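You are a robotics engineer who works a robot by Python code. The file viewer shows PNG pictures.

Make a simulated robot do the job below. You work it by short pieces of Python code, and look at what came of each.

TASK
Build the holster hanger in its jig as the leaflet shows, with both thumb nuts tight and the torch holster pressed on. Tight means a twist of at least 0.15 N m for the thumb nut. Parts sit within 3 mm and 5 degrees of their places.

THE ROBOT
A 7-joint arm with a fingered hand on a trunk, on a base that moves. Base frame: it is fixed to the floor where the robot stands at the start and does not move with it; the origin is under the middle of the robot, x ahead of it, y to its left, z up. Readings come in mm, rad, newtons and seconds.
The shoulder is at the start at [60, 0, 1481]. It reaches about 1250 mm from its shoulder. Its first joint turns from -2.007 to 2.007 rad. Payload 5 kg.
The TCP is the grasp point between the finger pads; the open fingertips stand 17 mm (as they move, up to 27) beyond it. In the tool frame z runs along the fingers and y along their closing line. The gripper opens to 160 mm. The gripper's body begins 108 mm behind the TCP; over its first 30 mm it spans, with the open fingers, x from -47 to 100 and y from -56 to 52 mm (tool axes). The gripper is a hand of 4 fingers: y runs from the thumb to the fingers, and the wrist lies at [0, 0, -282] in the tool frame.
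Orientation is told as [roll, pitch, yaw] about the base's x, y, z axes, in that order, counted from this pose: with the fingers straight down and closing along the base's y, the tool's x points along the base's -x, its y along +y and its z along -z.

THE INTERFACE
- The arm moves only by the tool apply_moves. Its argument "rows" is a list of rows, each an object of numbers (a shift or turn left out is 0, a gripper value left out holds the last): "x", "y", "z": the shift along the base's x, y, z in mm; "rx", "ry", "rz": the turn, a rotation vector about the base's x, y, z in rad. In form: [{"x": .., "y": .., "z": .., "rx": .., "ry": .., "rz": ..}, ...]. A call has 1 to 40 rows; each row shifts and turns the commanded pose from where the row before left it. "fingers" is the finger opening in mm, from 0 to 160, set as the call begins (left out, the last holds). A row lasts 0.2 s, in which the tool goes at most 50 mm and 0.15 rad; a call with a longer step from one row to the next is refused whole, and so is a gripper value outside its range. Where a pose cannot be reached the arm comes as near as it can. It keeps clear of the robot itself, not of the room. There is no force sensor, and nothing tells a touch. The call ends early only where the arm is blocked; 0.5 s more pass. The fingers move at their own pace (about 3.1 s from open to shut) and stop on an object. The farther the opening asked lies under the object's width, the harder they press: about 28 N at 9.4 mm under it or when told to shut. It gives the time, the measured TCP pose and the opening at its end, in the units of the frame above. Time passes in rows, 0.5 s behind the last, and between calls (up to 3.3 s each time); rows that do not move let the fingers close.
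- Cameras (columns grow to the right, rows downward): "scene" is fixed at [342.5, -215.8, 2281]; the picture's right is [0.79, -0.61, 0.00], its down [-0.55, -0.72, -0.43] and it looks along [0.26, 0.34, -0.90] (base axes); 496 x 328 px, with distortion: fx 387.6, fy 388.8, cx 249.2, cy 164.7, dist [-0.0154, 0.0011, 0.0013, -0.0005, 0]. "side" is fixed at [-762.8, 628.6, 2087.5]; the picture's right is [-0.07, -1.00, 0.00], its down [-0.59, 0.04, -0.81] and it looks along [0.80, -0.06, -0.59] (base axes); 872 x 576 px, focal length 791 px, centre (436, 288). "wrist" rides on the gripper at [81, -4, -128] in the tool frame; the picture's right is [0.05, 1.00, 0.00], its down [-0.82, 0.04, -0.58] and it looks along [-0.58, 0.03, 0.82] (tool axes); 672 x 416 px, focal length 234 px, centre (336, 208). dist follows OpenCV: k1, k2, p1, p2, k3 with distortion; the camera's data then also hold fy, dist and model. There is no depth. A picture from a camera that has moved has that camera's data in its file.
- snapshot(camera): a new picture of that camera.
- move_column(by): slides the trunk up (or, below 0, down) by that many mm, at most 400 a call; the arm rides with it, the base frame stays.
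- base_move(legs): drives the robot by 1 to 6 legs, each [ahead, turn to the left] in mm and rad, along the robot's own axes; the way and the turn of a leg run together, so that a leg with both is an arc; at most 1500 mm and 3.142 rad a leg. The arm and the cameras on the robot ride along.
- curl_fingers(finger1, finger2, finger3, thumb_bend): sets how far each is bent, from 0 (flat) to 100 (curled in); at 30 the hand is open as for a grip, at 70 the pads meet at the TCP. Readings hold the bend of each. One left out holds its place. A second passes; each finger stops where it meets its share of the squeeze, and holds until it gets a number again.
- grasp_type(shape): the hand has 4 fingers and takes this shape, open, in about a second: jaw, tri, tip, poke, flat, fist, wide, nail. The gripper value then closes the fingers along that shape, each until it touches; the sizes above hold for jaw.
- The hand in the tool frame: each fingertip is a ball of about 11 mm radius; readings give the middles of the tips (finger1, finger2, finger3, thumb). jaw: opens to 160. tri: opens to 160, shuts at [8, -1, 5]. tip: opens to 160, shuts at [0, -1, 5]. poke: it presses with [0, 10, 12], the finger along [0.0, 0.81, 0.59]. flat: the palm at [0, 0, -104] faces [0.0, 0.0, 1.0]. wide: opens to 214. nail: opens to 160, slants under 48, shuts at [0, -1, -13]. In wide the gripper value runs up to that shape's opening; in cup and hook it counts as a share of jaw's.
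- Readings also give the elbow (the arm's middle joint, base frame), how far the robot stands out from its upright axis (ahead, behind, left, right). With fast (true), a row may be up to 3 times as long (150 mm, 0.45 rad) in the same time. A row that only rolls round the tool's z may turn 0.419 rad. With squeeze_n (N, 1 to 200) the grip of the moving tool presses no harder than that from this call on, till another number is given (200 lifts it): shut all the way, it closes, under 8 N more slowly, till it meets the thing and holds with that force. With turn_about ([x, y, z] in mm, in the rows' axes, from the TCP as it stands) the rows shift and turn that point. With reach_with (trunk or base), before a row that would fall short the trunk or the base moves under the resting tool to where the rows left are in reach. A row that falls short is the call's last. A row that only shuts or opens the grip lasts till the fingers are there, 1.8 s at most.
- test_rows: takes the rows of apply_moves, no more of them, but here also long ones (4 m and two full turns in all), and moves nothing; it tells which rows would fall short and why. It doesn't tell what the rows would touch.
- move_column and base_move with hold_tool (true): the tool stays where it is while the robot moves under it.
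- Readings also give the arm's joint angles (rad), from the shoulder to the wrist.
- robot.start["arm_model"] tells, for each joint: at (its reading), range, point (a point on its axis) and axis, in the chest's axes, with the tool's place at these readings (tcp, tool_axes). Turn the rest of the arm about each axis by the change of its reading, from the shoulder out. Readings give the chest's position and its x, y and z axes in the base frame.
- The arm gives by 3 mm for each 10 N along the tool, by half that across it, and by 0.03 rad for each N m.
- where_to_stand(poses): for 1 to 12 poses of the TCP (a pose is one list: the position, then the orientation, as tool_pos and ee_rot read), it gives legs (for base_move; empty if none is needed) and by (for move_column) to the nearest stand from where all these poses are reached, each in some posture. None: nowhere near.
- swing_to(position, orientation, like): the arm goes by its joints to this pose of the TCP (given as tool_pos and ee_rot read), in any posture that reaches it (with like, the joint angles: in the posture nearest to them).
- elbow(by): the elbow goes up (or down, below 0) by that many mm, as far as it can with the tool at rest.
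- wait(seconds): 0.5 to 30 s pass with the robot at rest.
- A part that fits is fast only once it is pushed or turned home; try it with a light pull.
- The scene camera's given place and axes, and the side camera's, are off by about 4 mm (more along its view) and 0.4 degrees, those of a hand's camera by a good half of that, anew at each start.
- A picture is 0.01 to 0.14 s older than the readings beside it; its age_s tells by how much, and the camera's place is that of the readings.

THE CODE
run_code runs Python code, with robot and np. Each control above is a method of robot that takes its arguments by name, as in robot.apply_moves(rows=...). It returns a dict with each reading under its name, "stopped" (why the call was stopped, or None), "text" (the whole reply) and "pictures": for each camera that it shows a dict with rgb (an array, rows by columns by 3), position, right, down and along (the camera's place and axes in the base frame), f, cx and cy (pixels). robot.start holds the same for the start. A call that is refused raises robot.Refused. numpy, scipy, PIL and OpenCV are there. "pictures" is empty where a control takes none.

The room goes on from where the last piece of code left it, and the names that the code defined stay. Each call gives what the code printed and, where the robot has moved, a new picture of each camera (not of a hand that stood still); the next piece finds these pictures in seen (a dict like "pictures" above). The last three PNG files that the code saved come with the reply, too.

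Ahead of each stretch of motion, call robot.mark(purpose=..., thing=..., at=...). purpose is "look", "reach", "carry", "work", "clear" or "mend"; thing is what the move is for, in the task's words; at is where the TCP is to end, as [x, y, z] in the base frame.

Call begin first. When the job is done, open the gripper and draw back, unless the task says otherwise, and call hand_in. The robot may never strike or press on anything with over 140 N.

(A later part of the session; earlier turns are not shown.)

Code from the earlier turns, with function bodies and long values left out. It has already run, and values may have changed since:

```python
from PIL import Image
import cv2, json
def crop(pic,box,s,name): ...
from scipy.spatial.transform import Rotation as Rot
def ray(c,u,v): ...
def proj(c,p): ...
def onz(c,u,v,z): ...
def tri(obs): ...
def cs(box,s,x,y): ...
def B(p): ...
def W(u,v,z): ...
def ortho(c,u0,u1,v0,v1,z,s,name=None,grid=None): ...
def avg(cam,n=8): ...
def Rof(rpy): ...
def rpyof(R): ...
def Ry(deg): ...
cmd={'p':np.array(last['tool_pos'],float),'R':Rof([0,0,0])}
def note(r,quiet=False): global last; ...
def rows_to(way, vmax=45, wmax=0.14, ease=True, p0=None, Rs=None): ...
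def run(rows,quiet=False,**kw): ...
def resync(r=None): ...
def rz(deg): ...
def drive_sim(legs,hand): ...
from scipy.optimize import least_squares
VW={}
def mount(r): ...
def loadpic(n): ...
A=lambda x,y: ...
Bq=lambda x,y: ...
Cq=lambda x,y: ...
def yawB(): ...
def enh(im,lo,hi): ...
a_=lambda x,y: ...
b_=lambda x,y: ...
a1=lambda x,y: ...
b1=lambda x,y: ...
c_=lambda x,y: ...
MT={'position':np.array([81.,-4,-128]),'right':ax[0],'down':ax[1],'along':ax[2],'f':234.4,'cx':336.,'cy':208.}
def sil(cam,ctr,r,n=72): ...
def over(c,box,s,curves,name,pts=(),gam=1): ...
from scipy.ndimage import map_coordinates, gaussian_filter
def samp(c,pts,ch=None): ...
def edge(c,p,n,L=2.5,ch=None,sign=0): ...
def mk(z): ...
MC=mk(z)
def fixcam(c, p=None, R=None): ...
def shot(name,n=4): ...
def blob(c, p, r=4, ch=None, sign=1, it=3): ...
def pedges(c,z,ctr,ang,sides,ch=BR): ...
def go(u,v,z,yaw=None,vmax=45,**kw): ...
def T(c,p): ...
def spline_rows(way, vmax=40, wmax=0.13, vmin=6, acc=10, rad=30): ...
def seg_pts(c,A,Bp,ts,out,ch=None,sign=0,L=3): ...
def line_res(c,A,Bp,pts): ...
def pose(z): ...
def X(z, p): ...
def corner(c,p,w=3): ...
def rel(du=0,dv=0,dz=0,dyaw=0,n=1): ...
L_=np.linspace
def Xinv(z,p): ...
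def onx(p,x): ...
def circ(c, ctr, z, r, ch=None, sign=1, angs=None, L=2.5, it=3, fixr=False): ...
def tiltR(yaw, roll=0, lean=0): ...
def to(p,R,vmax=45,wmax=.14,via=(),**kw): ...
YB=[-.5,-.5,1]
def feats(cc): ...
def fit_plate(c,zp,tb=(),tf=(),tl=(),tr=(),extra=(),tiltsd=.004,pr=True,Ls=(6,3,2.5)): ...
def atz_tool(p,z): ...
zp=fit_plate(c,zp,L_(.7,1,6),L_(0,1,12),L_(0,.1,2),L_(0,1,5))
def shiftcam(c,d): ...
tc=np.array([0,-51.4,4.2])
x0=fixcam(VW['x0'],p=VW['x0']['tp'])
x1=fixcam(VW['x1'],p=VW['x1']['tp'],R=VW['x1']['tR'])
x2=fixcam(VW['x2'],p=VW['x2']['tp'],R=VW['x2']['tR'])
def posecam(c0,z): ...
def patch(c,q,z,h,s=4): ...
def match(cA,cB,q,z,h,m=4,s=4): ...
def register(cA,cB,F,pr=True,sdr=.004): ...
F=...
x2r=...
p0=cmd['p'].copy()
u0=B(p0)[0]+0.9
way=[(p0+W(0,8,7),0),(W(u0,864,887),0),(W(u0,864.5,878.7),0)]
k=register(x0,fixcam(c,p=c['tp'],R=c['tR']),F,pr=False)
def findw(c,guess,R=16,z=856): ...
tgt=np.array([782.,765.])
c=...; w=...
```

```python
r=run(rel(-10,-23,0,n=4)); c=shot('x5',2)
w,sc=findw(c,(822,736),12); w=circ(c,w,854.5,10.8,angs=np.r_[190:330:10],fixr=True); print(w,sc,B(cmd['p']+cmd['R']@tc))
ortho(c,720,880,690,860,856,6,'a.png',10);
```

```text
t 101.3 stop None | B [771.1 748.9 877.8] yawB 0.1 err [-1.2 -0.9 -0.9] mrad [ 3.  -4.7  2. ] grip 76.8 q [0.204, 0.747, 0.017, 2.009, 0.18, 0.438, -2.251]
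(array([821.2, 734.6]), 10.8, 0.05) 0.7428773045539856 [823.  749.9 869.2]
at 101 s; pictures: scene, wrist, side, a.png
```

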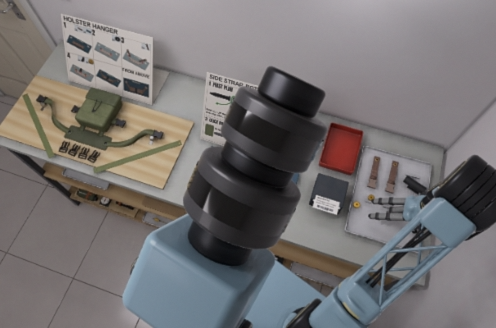

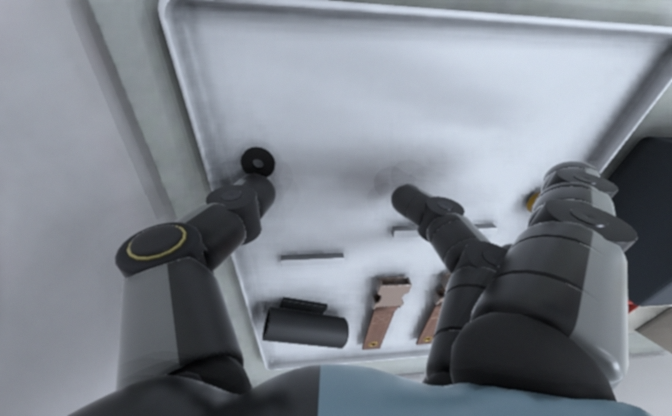

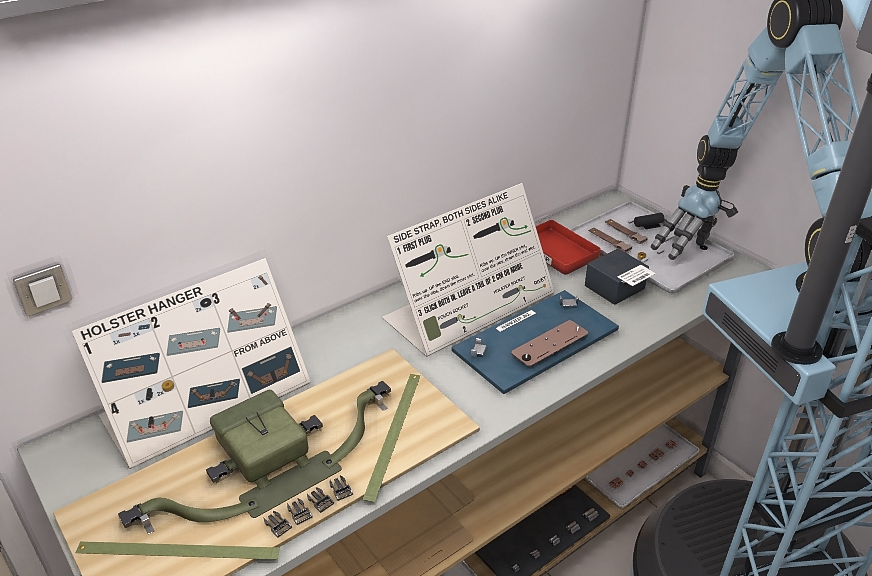

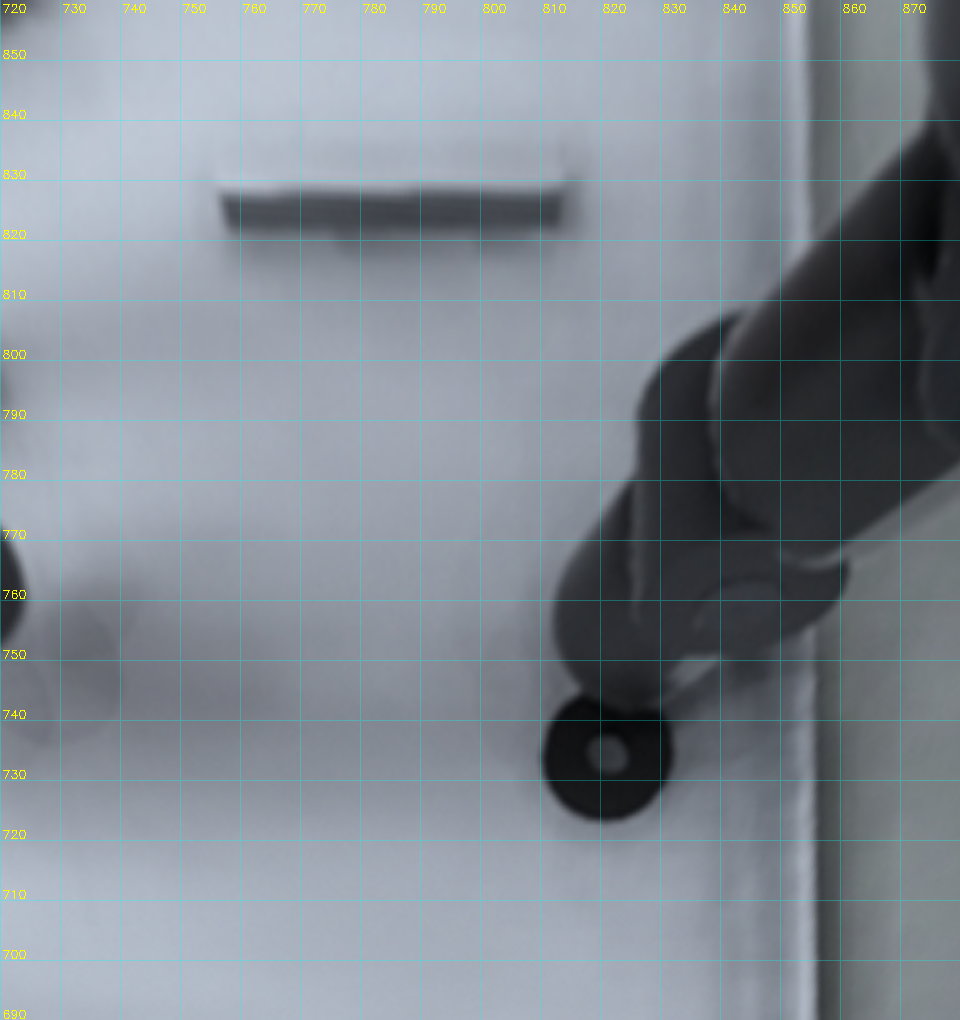

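```python
robot.mark(purpose='reach',thing='second washer',at=[float(x) for x in W(821,735,853)])
Rt=tiltR(-78,0,0); p=W(821.2,734.6,866)
w=Rot.from_matrix(Rt@cmd['R'].T).as_rotvec()
rows=rows_to([(cmd['p']+W(0,3,17),w*0),(p+[0,0,22],w)],vmax=12,wmax=.14)+rel(0,0,-22,n=3)
r=run(rows,fingers=19); print(r['fingertips'],r['bend']); c=shot('x6')
w=circ(c,(821.2,734.6),856,11,L=7,it=5); print(w,B(c['raw']['position']-c['Rm']@MT['position']))
ortho(c,740,880,640,900,856,4,'a.png',10);
```

```text
t 104.9 stop None | B [821.5 734.9 863. ] yawB -78.0 err [ 0.3  0.3 -3. ] mrad [-0.2  1.   0.4] grip 19.1 q [-0.038, 0.801, -0.335, 2.007, 0.6, 0.431, -1.288]
[[29.2, 125.1, -15.4], [0.6, 20.4, -11.9], [-30.4, 125.2, -15.1], [0.3, -22.5, -13.8]] [1.0, 71.0, 1.0, 56.0]
(array([821. , 733.5]), np.float64(11.25), 0.27) [819.8 734.6 864. ]
at 105 s; pictures: scene, wrist, side, a.png
```

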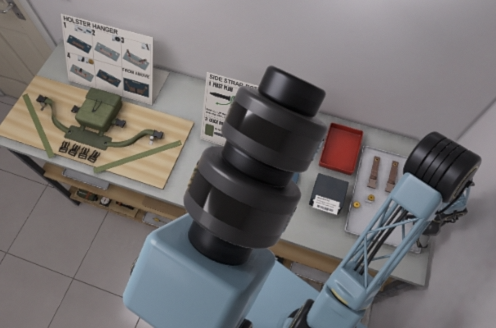

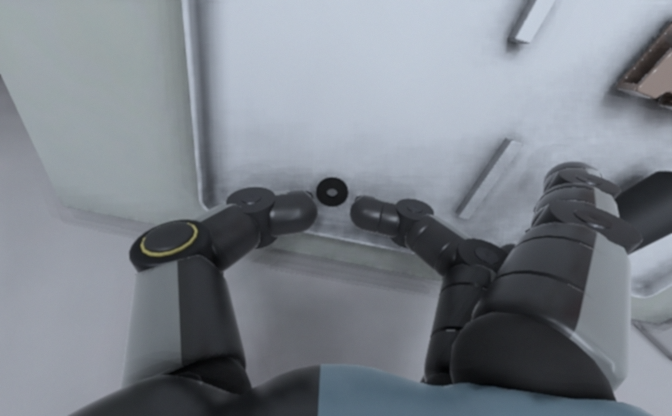

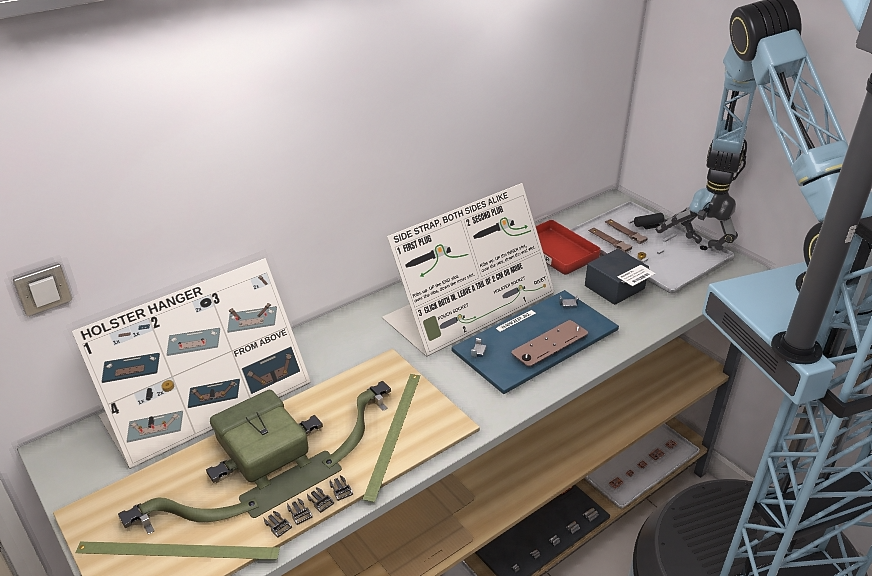

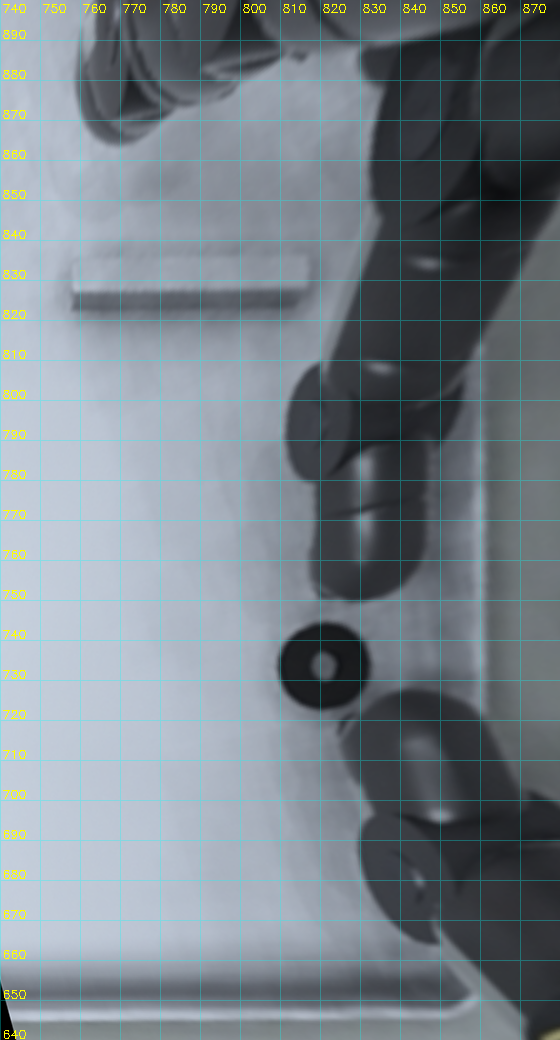

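```python
p=W(820.4,733.4,853)-Rt@[0,-0.5,0]
r=run(rows_to([(p,rz(0))],vmax=5,ease=False)); print(r['fingertips']); c=shot('x7')
a=circ(c,(820.4,733.4),855.2,10.8,angs=np.r_[130:260:8],fixr=True); print(a,T(c,W(*a[0],855.2)),B(c['raw']['position']-c['Rm']@MT['position']))
over(c,(260,150,420,260),9,[],'a.png',gam=.55)
```

```text
t 105.8 stop None | B [821.  734.1 853.1] yawB -78.0 err [0.7 0.2 0.1] mrad [ 0.2 -1.   0.4] grip 19.2 q [-0.024, 0.819, -0.318, 2.004, 0.607, 0.412, -1.297]
[[29.2, 125.1, -15.4], [0.6, 20.4, -11.9], [-30.4, 125.2, -15.1], [0.3, -22.5, -13.8]]
(array([818.8, 734.1]), 10.8, 0.08) [ 1.4  0.5 -2.2] [818.7 733.4 852.7]
at 106 s; pictures: scene, wrist, side, a.png
```

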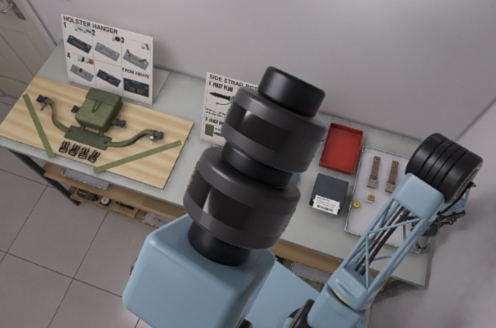

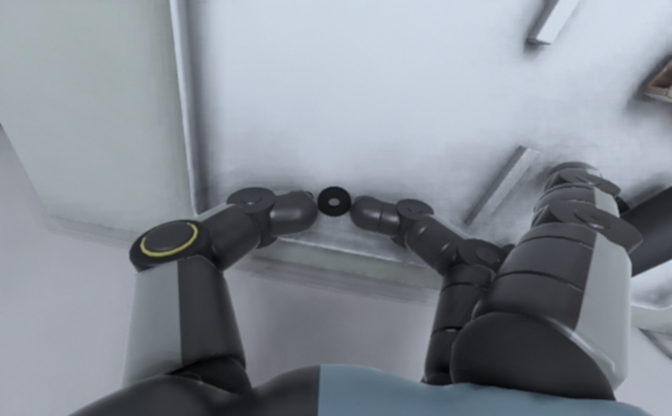

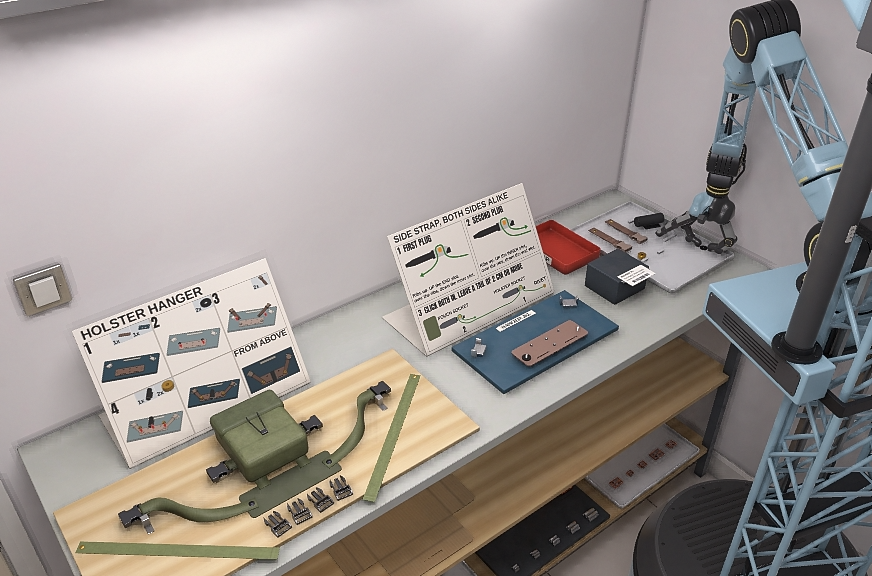

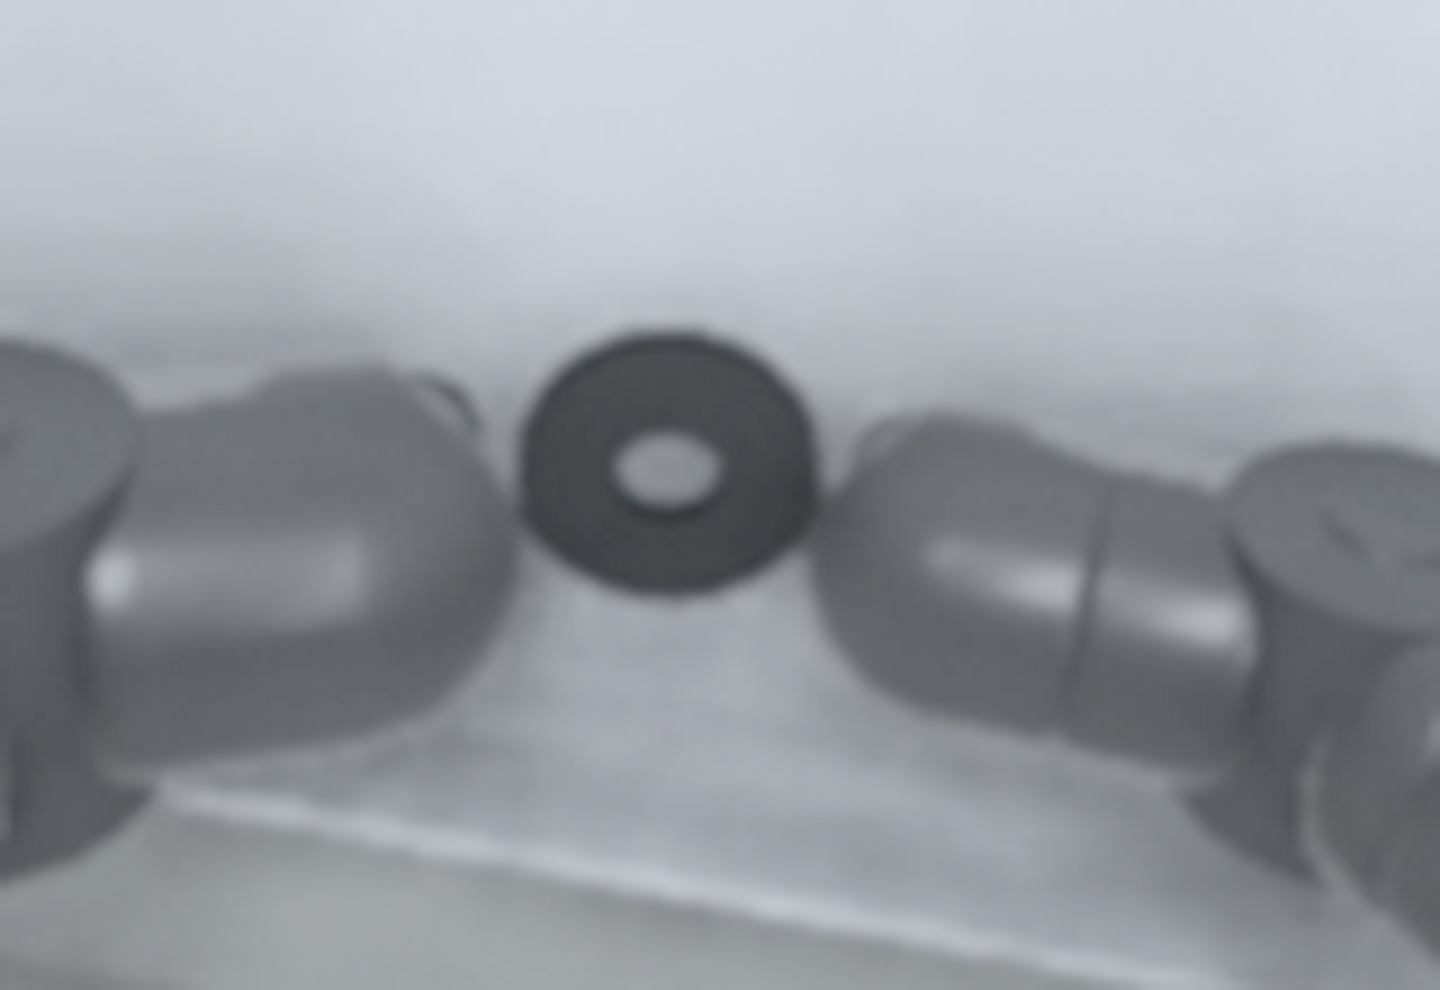

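```python
def shift2(A,Bv,box):
    a=VW[A]['rgb'][box[1]:box[3],box[0]:box[2]].mean(2).astype(np.float32); b=VW[Bv]['rgb'][box[1]:box[3],box[0]:box[2]].mean(2).astype(np.float32)
    M=np.eye(2,3,dtype=np.float32); cc,M=cv2.findTransformECC(a,b,M,cv2.MOTION_TRANSLATION,(3,100,1e-6),None,1); return M[:,2].round(2).tolist(),round(cc,3)
for A,Bv in (('x6','x7'),('w12','w13')):
    print(A,Bv,'thumb',shift2(A,Bv,(225,183,300,240)),'finger',shift2(A,Bv,(362,192,440,240)))
for n in ('w12','w13','x6','x7'):
    cc=dict(MC,rgb=VW[n]['rgb']); y={'w12':192.3,'w13':203.3,'x6':191.5,'x7':202}[n]; x={'w12':333.5,'w13':333,'x6':332,'x7':334.2}[n]
    print(n,blob(cc,(x,y),5,None,1), edge(cc,(x,y-14.5),(0,-1),sign=1)[0], edge(cc,(x,y+14.5),(0,1),sign=1)[0])
```

```text
x6 x7 thumb ([0.27000001072883606, -0.20000000298023224], 0.973) finger ([-0.019999999552965164, -0.20000000298023224], 0.986)
w12 w13 thumb ([-0.05000000074505806, -0.07999999821186066], 0.972) finger ([-0.3199999928474426, -0.11999999731779099], 0.971)
w12 (array([333.5, 193.5]), (7.5664892578125, 9.4718359375)) [333.5 178.5] [333.5 207.7]
w13 (array([332.5, 203.7]), (7.3753662109375, 9.884232177734376)) [333.  188.4] [333.  218.3]
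x6 (array([332.1, 192.5]), (7.45139404296875, 10.151864013671876)) [332.  177.6] [332.  206.5]
x7 (array([334.2, 202.2]), (7.364193115234375, 10.744794921875)) [334.2 186.6] [334.2 216.6]
at 106 s; pictures: none, as the robot has not moved
```

```python
d=B(cmd['R']@[1.1,0.6,0])
r=run(rel(d[0],d[1],0.6),quiet=True)
r=run(rel(n=3)+rel(0,0,4)+rel(0,0,24,n=3),fingers=2,squeeze_n=5); print(r['fingertips'],r['bend']); c=shot('x8')
robot.mark(purpose='carry',thing='second washer',at=[float(x) for x in W(242,677,885)])
over(c,(260,150,420,260),9,[],'a.png',gam=.55)
```

```text
t 108.3 stop None | B [818.3 733.9 879.6] yawB -78.0 err [-0.8 -0.3 -2. ] mrad [ 1.2 -0.8  0.4] grip 12.9 q [-0.061, 0.775, -0.361, 2.016, 0.6, 0.456, -1.286]
[[30.2, 101.8, 0.6], [-0.4, 15.5, -11.4], [-30.2, 99.8, 2.0], [-0.1, -20.0, -13.6]] [22.0, 72.0, 22.0, 57.0]
at 108 s; pictures: scene, wrist, side, a.png
```

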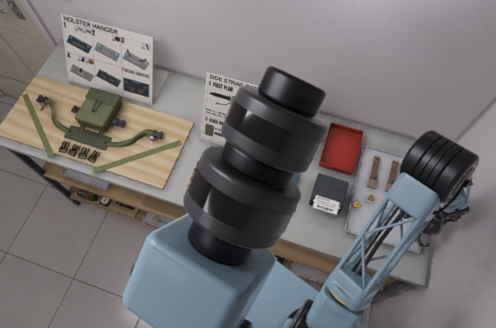

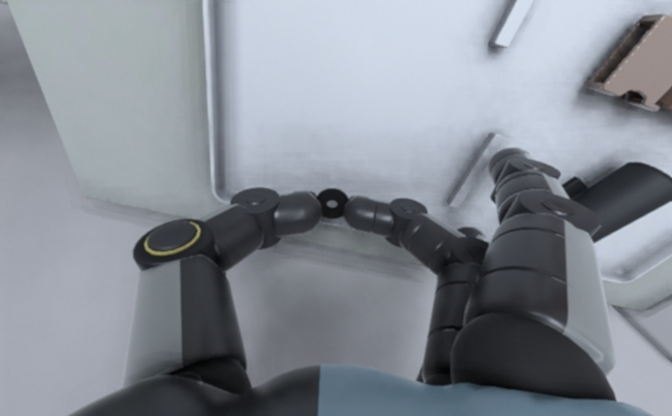

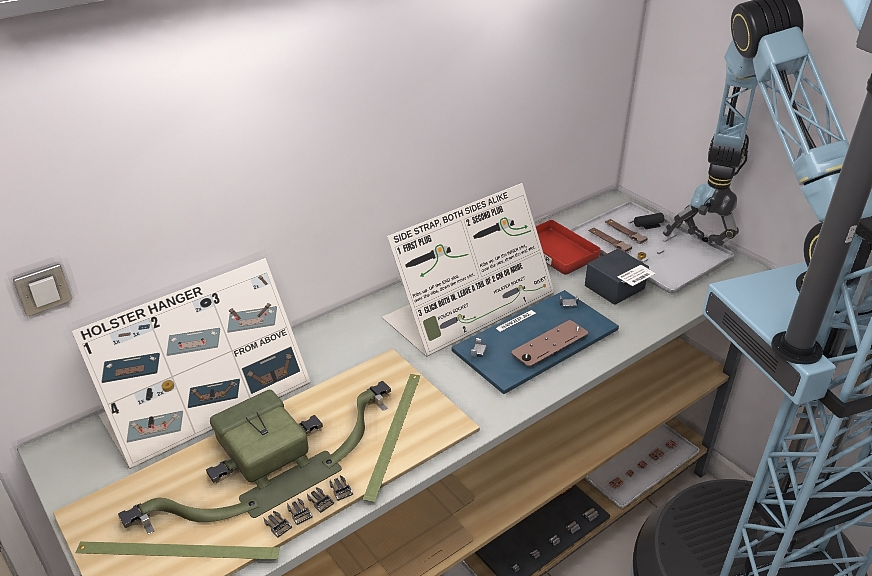

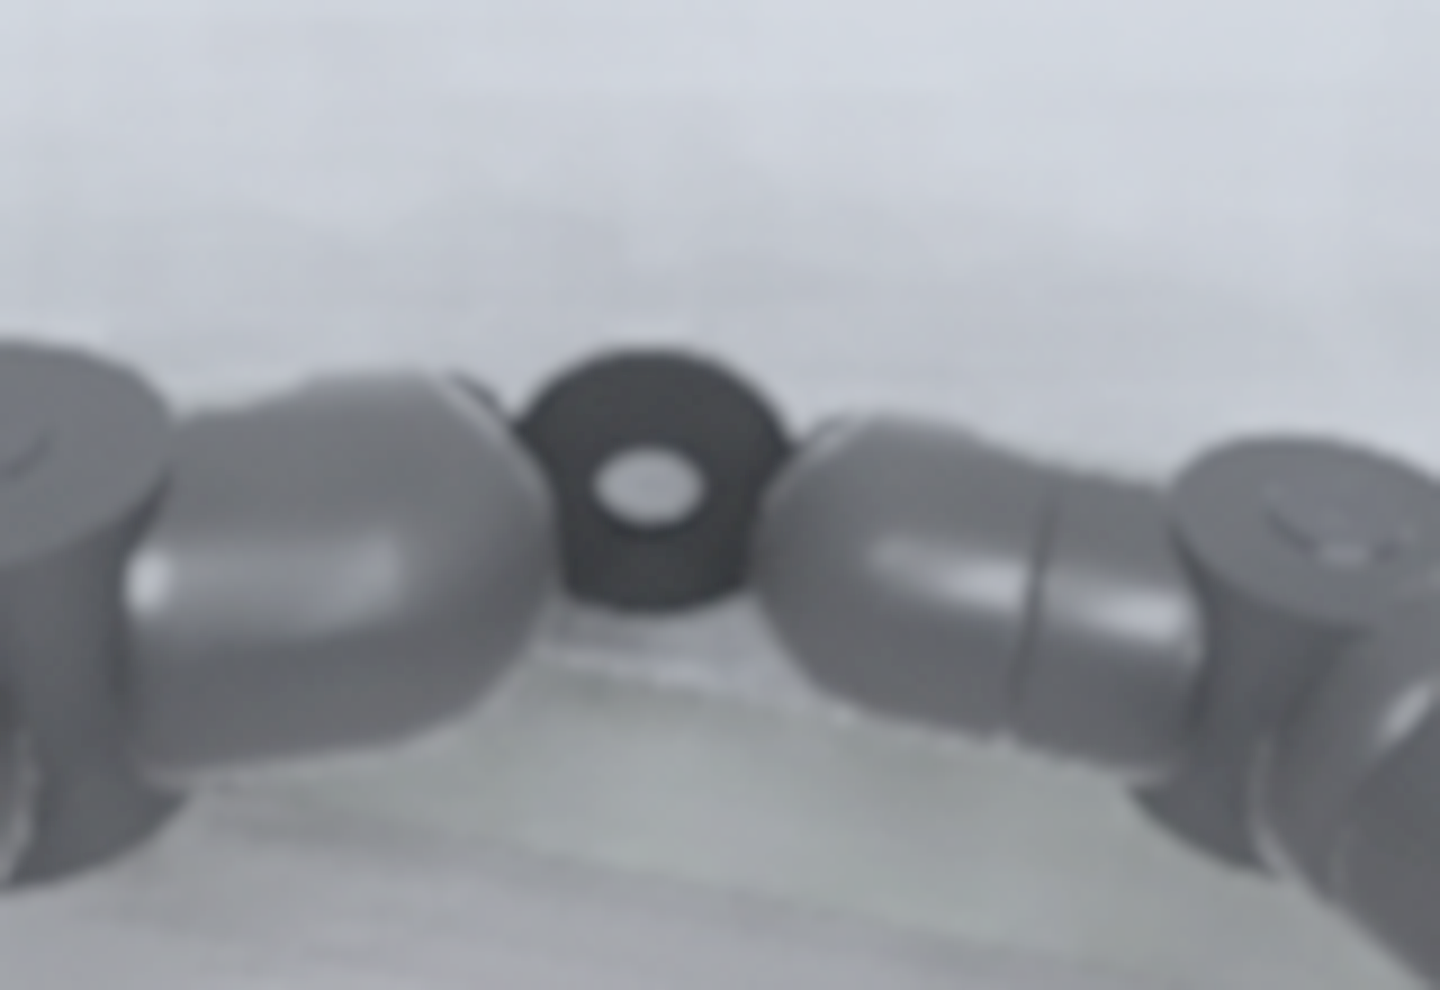

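```python
rows=spline_rows([(W(795,730,985),0),(W(300,685,985),0),(W(242,677,915),0)],vmax=44,vmin=10,acc=12)
r=run(rows); print(r['fingertips'],r['bend']); c=shot('q0')
over(c,(260,130,420,260),9,[],'a.png',gam=.7)
ortho(c,120,340,620,800,879,6,'b.png',10);
```

```text
t 112.8 stop None | B [241.3 676.7 914.1] yawB -78.0 err [-0.7 -0.3 -0.9] mrad [ 0.2 -1.   0.4] grip 12.8 q [-1.208, 0.646, -0.389, 2.197, 0.618, 0.405, -0.22]
[[30.0, 100.2, 1.8], [-0.4, 15.5, -11.4], [-30.2, 99.8, 2.0], [-0.1, -20.0, -13.6]] [22.0, 72.0, 23.0, 57.0]
at 113 s; pictures: scene, wrist, side, a.png, b.png
```

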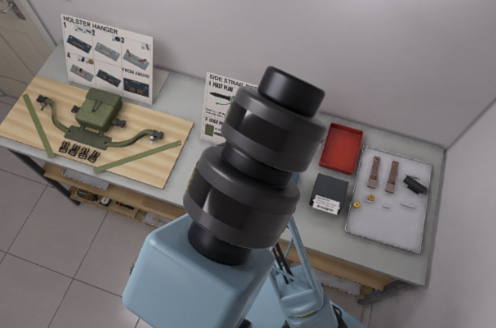

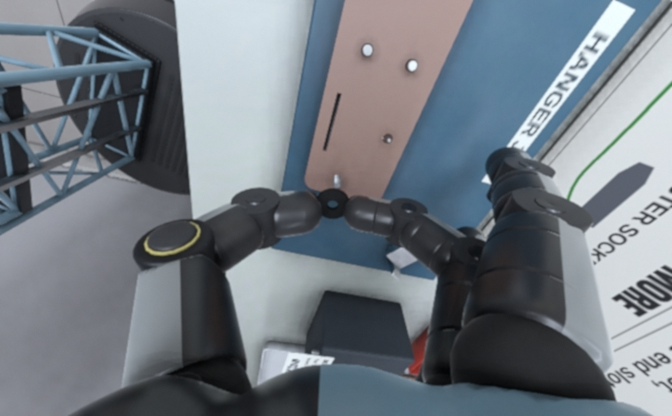

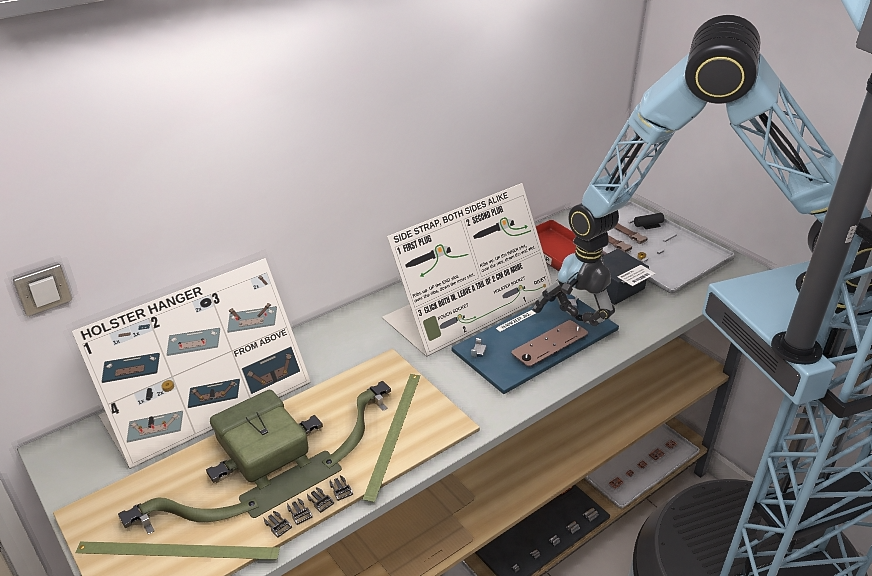

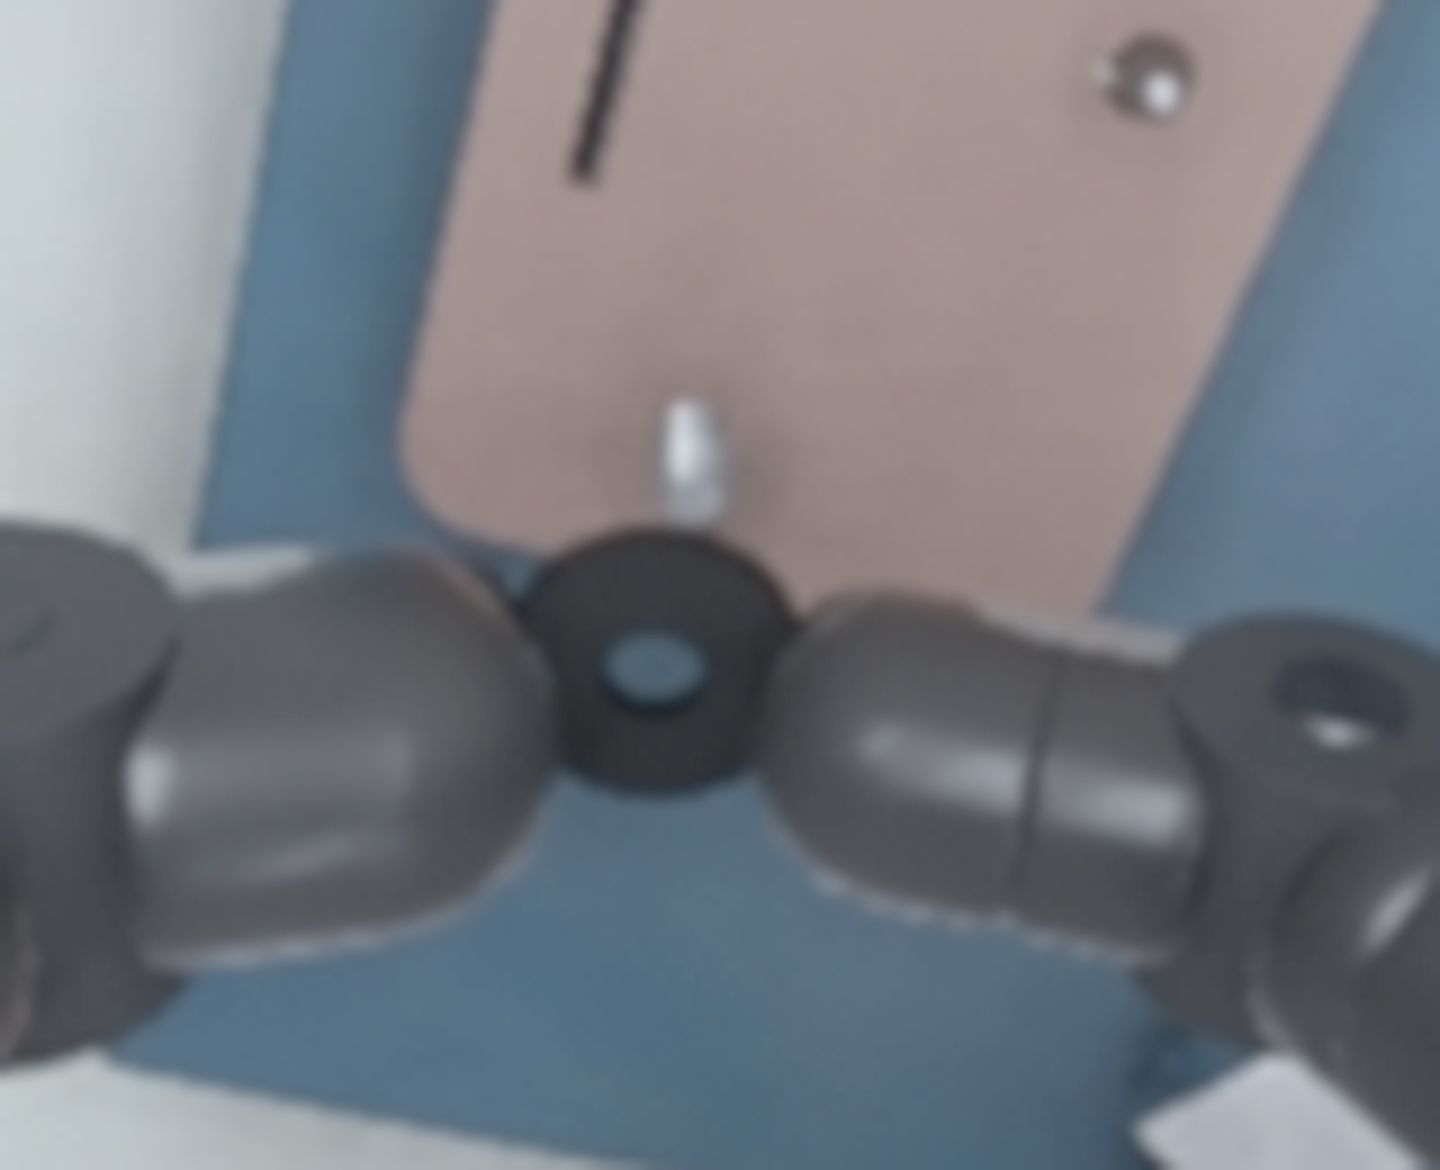

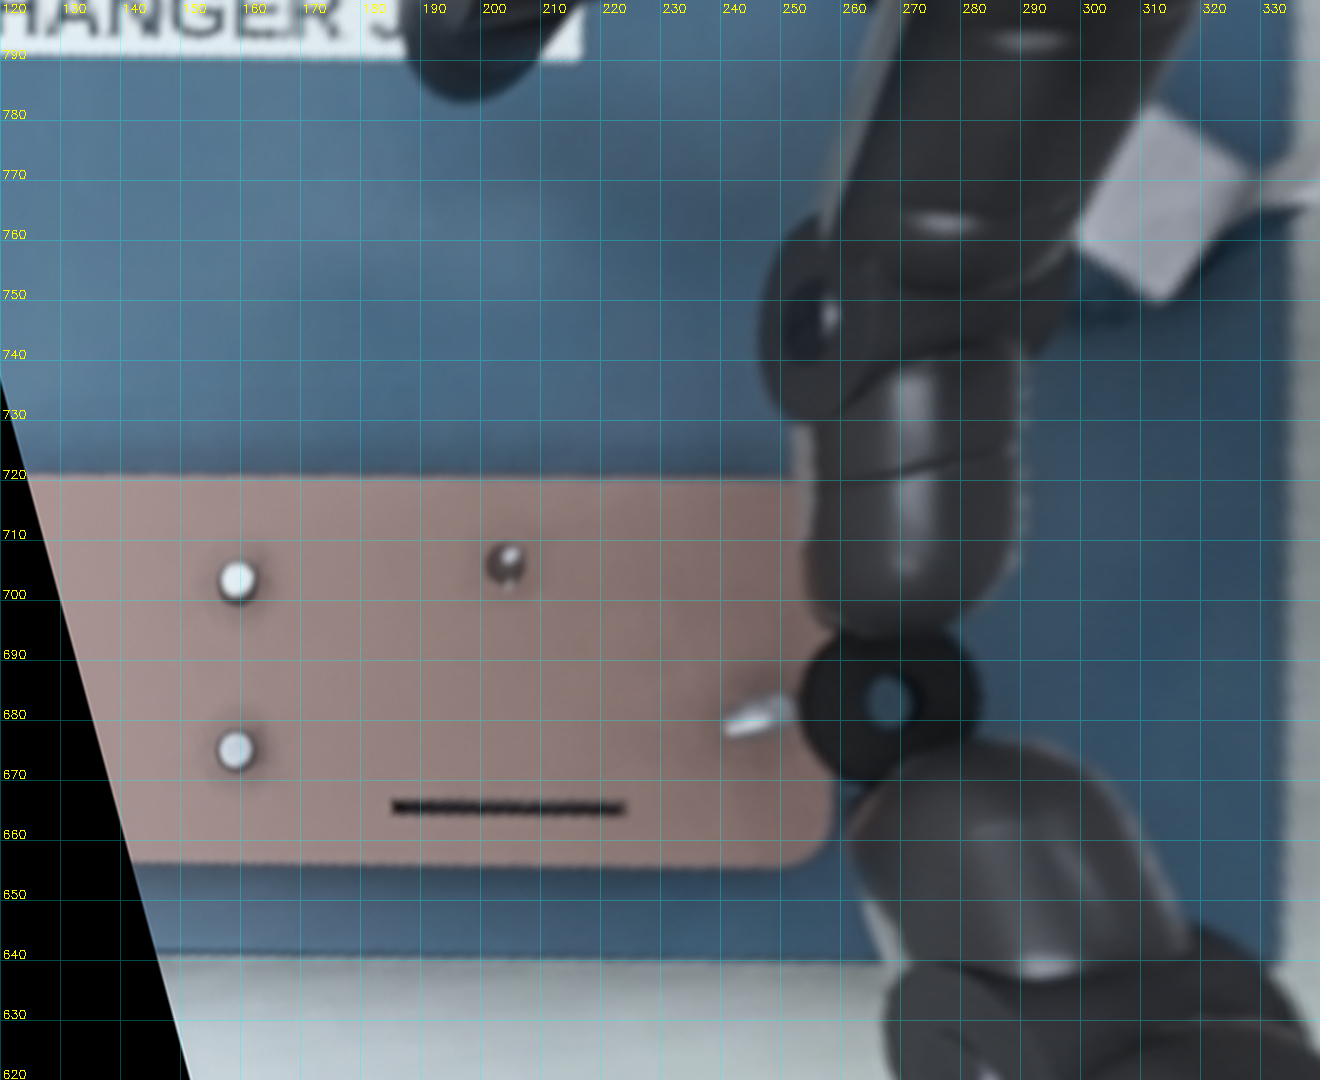

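```python
import inspect
print(B(cmd['p']),yawB())
```

```text
[242. 677. 915.] -77.9999999999998
at 113 s; pictures: none, as the robot has not moved
```

```python
c=shot('q0b',6)
Image.fromarray(c['rgb']).resize((1344,832),Image.LANCZOS).save('w.png')
print(zp)
box=(290,150,390,240)
th=np.linspace(0,2*np.pi,40)
cur=[proj(c,X(zp,np.c_[84.6+3*np.cos(th),-7.6+3*np.sin(th),0*th+h])) for h in (0,12.5)]
cur.append(proj(c,X(zp,[(-100,32.5,0),(100,32.5,0),(100,-32.5,0),(-100,-32.5,0)])))
over(c,box,10,cur,'a.png')
crop(c,box,10,'b.png')
```

```text
[158.4 685.6 875.9   0.    0.    0. ]
at 113 s; pictures: w.png, a.png, b.png
```

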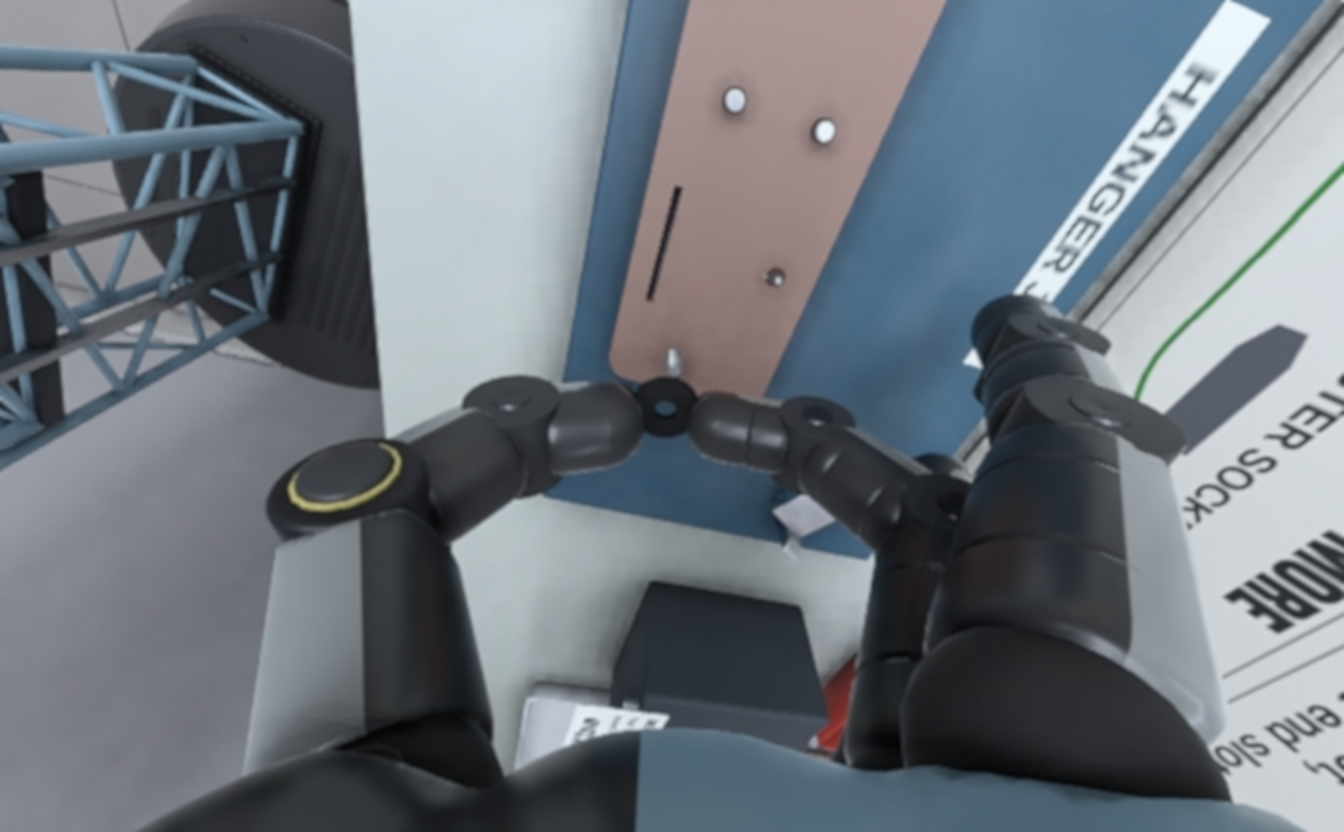

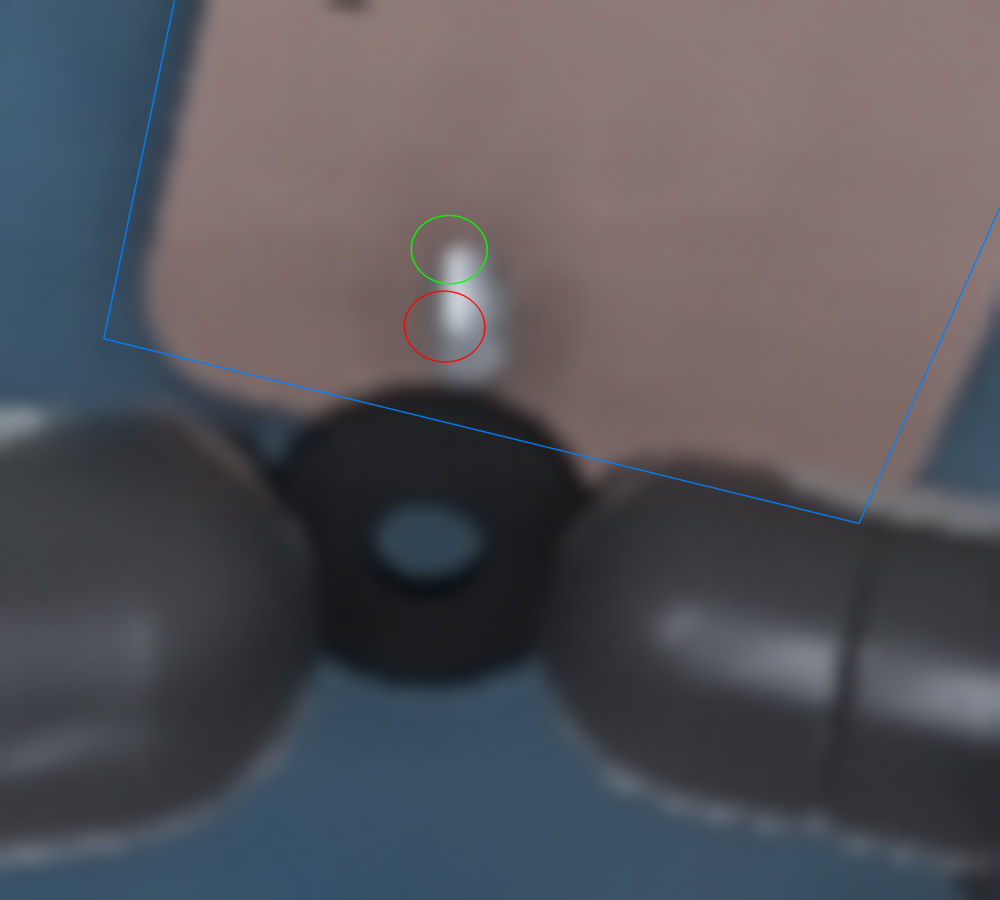

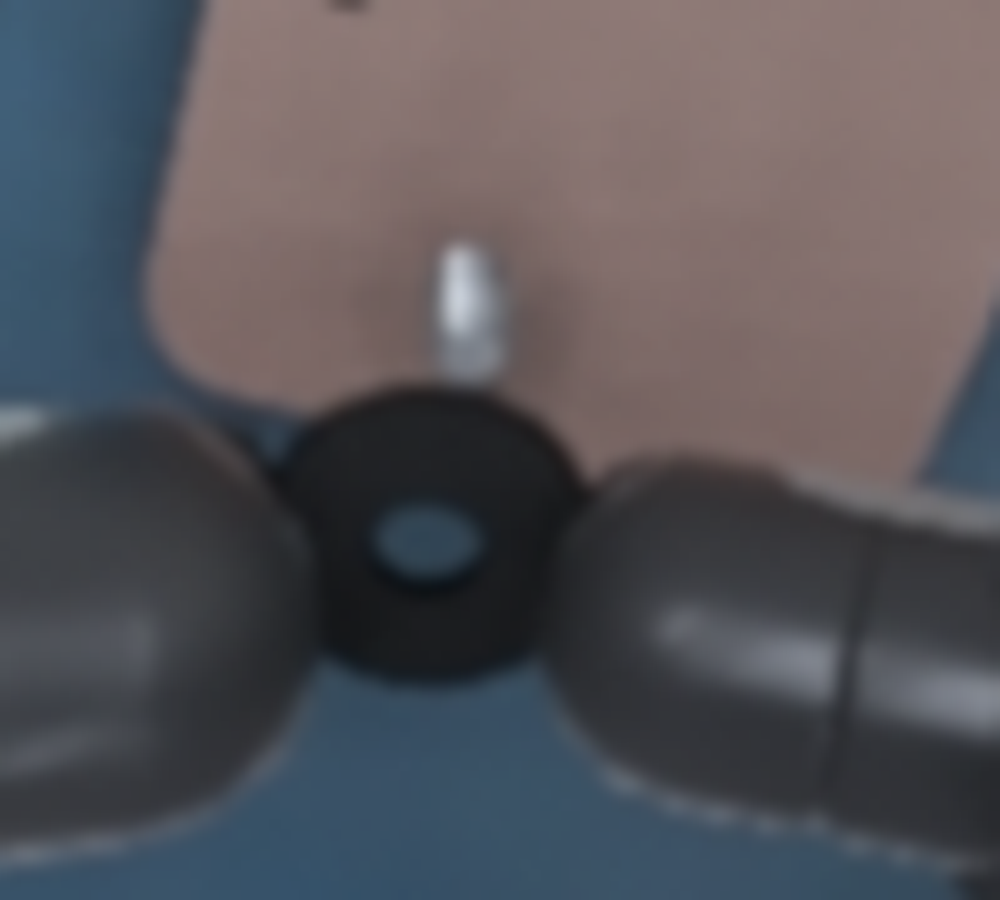

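```python
zp=np.array([159.3,688.3,879,0,0,np.radians(-.5)])
zp=fit_plate(c,zp,tb=L_(.52,.97,16),tf=L_(.5,.98,16),tr=L_(0,.05,3),extra=[])
cur=[proj(c,X(zp,np.c_[84.6+3*np.cos(th),-7.6+3*np.sin(th),0*th+h])) for h in (0,12.5)]
cur.append(proj(c,X(zp,[(-100,32.5,0),(100,32.5,0),(100,-32.5,0),(-100,-32.5,0)])))
over(c,box,10,cur,'a.png')
print(B(X(zp,(84.6,-7.6,12.5))), B(onz(c,337,185.5,891.3)))
for px in [(367.3,50),(411.8,65.5)]: print(Xinv(zp,onz(c,*px,zp[2]+5)))
print(Xinv(zp,onz(c,387.5,138.5,zp[2])))
print(atz_tool((332.6,203.8),-3))
```

```text
plate [158.3 688.4 879.6] [0.0, -0.13, -0.51] cost 1.9 37
[242.8 680.  892.3] [243.1 679.8 891.3]
[  1.  -14.1   5. ]
[ 1.1 12.9  5. ]
[45.5 17.7 -0.1]
[ 0.1 -0.5 -3. ]
at 113 s; pictures: a.png
```

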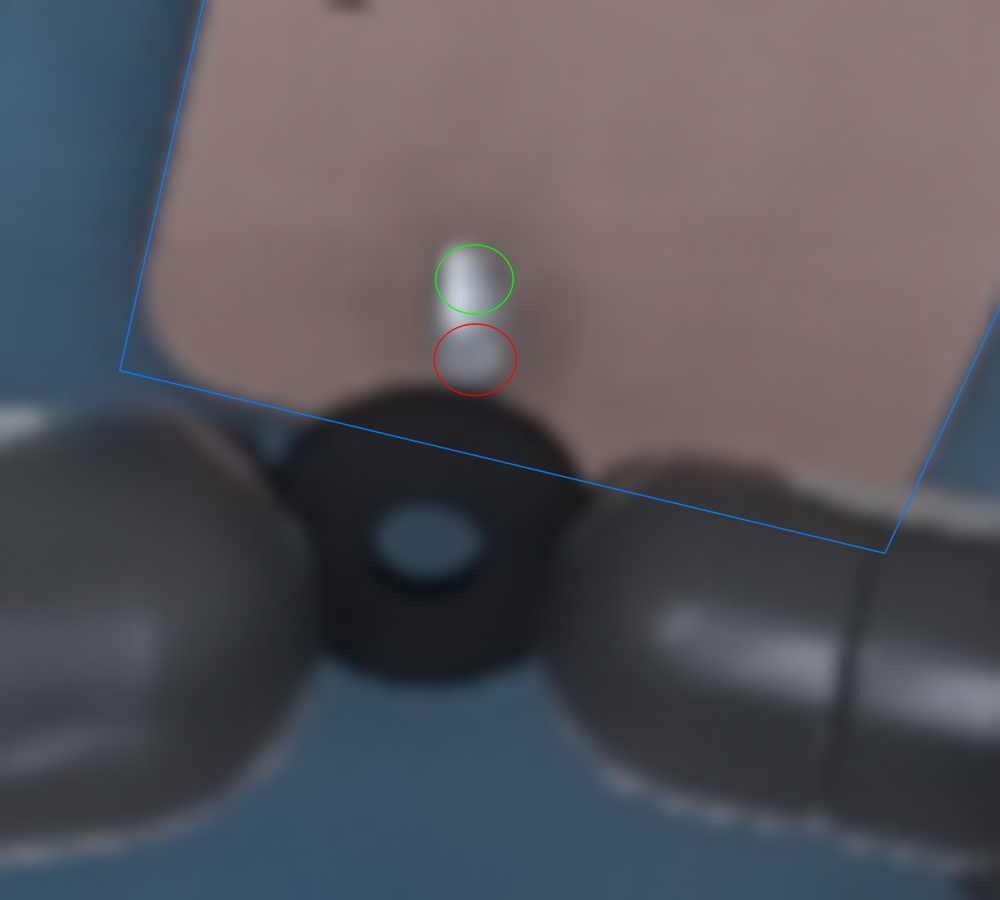

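```python
robot.mark(purpose='carry',thing='second washer',at=W(243.2,680.2,885).tolist())
to(W(243.2,680.3,892),Ry(-78),vmax=14)
c=shot('q1',6)
zq=fit_plate(c,zp,tb=L_(.6,.93,16),tf=L_(.55,.98,16),tr=L_(0,.05,0),extra=[])
crop(c,(300,170,370,235),14,'b.png')
Image.fromarray(c['rgb']).resize((1344,832),Image.LANCZOS).save('w.png')
```

```text
t 113.5 stop None | B [243.3 679.4 888.5] yawB -78.1 err [ 0.1 -0.9 -3.5] mrad [-2.  -0.4 -1.6] grip 12.8 q [-1.162, 0.689, -0.34, 2.187, 0.644, 0.363, -0.248]
plate [292.6 686.8 882.2] [0.0, -0.01, -0.59] cost 112.6 34
at 114 s; pictures: scene, wrist, side, b.png, w.png
```

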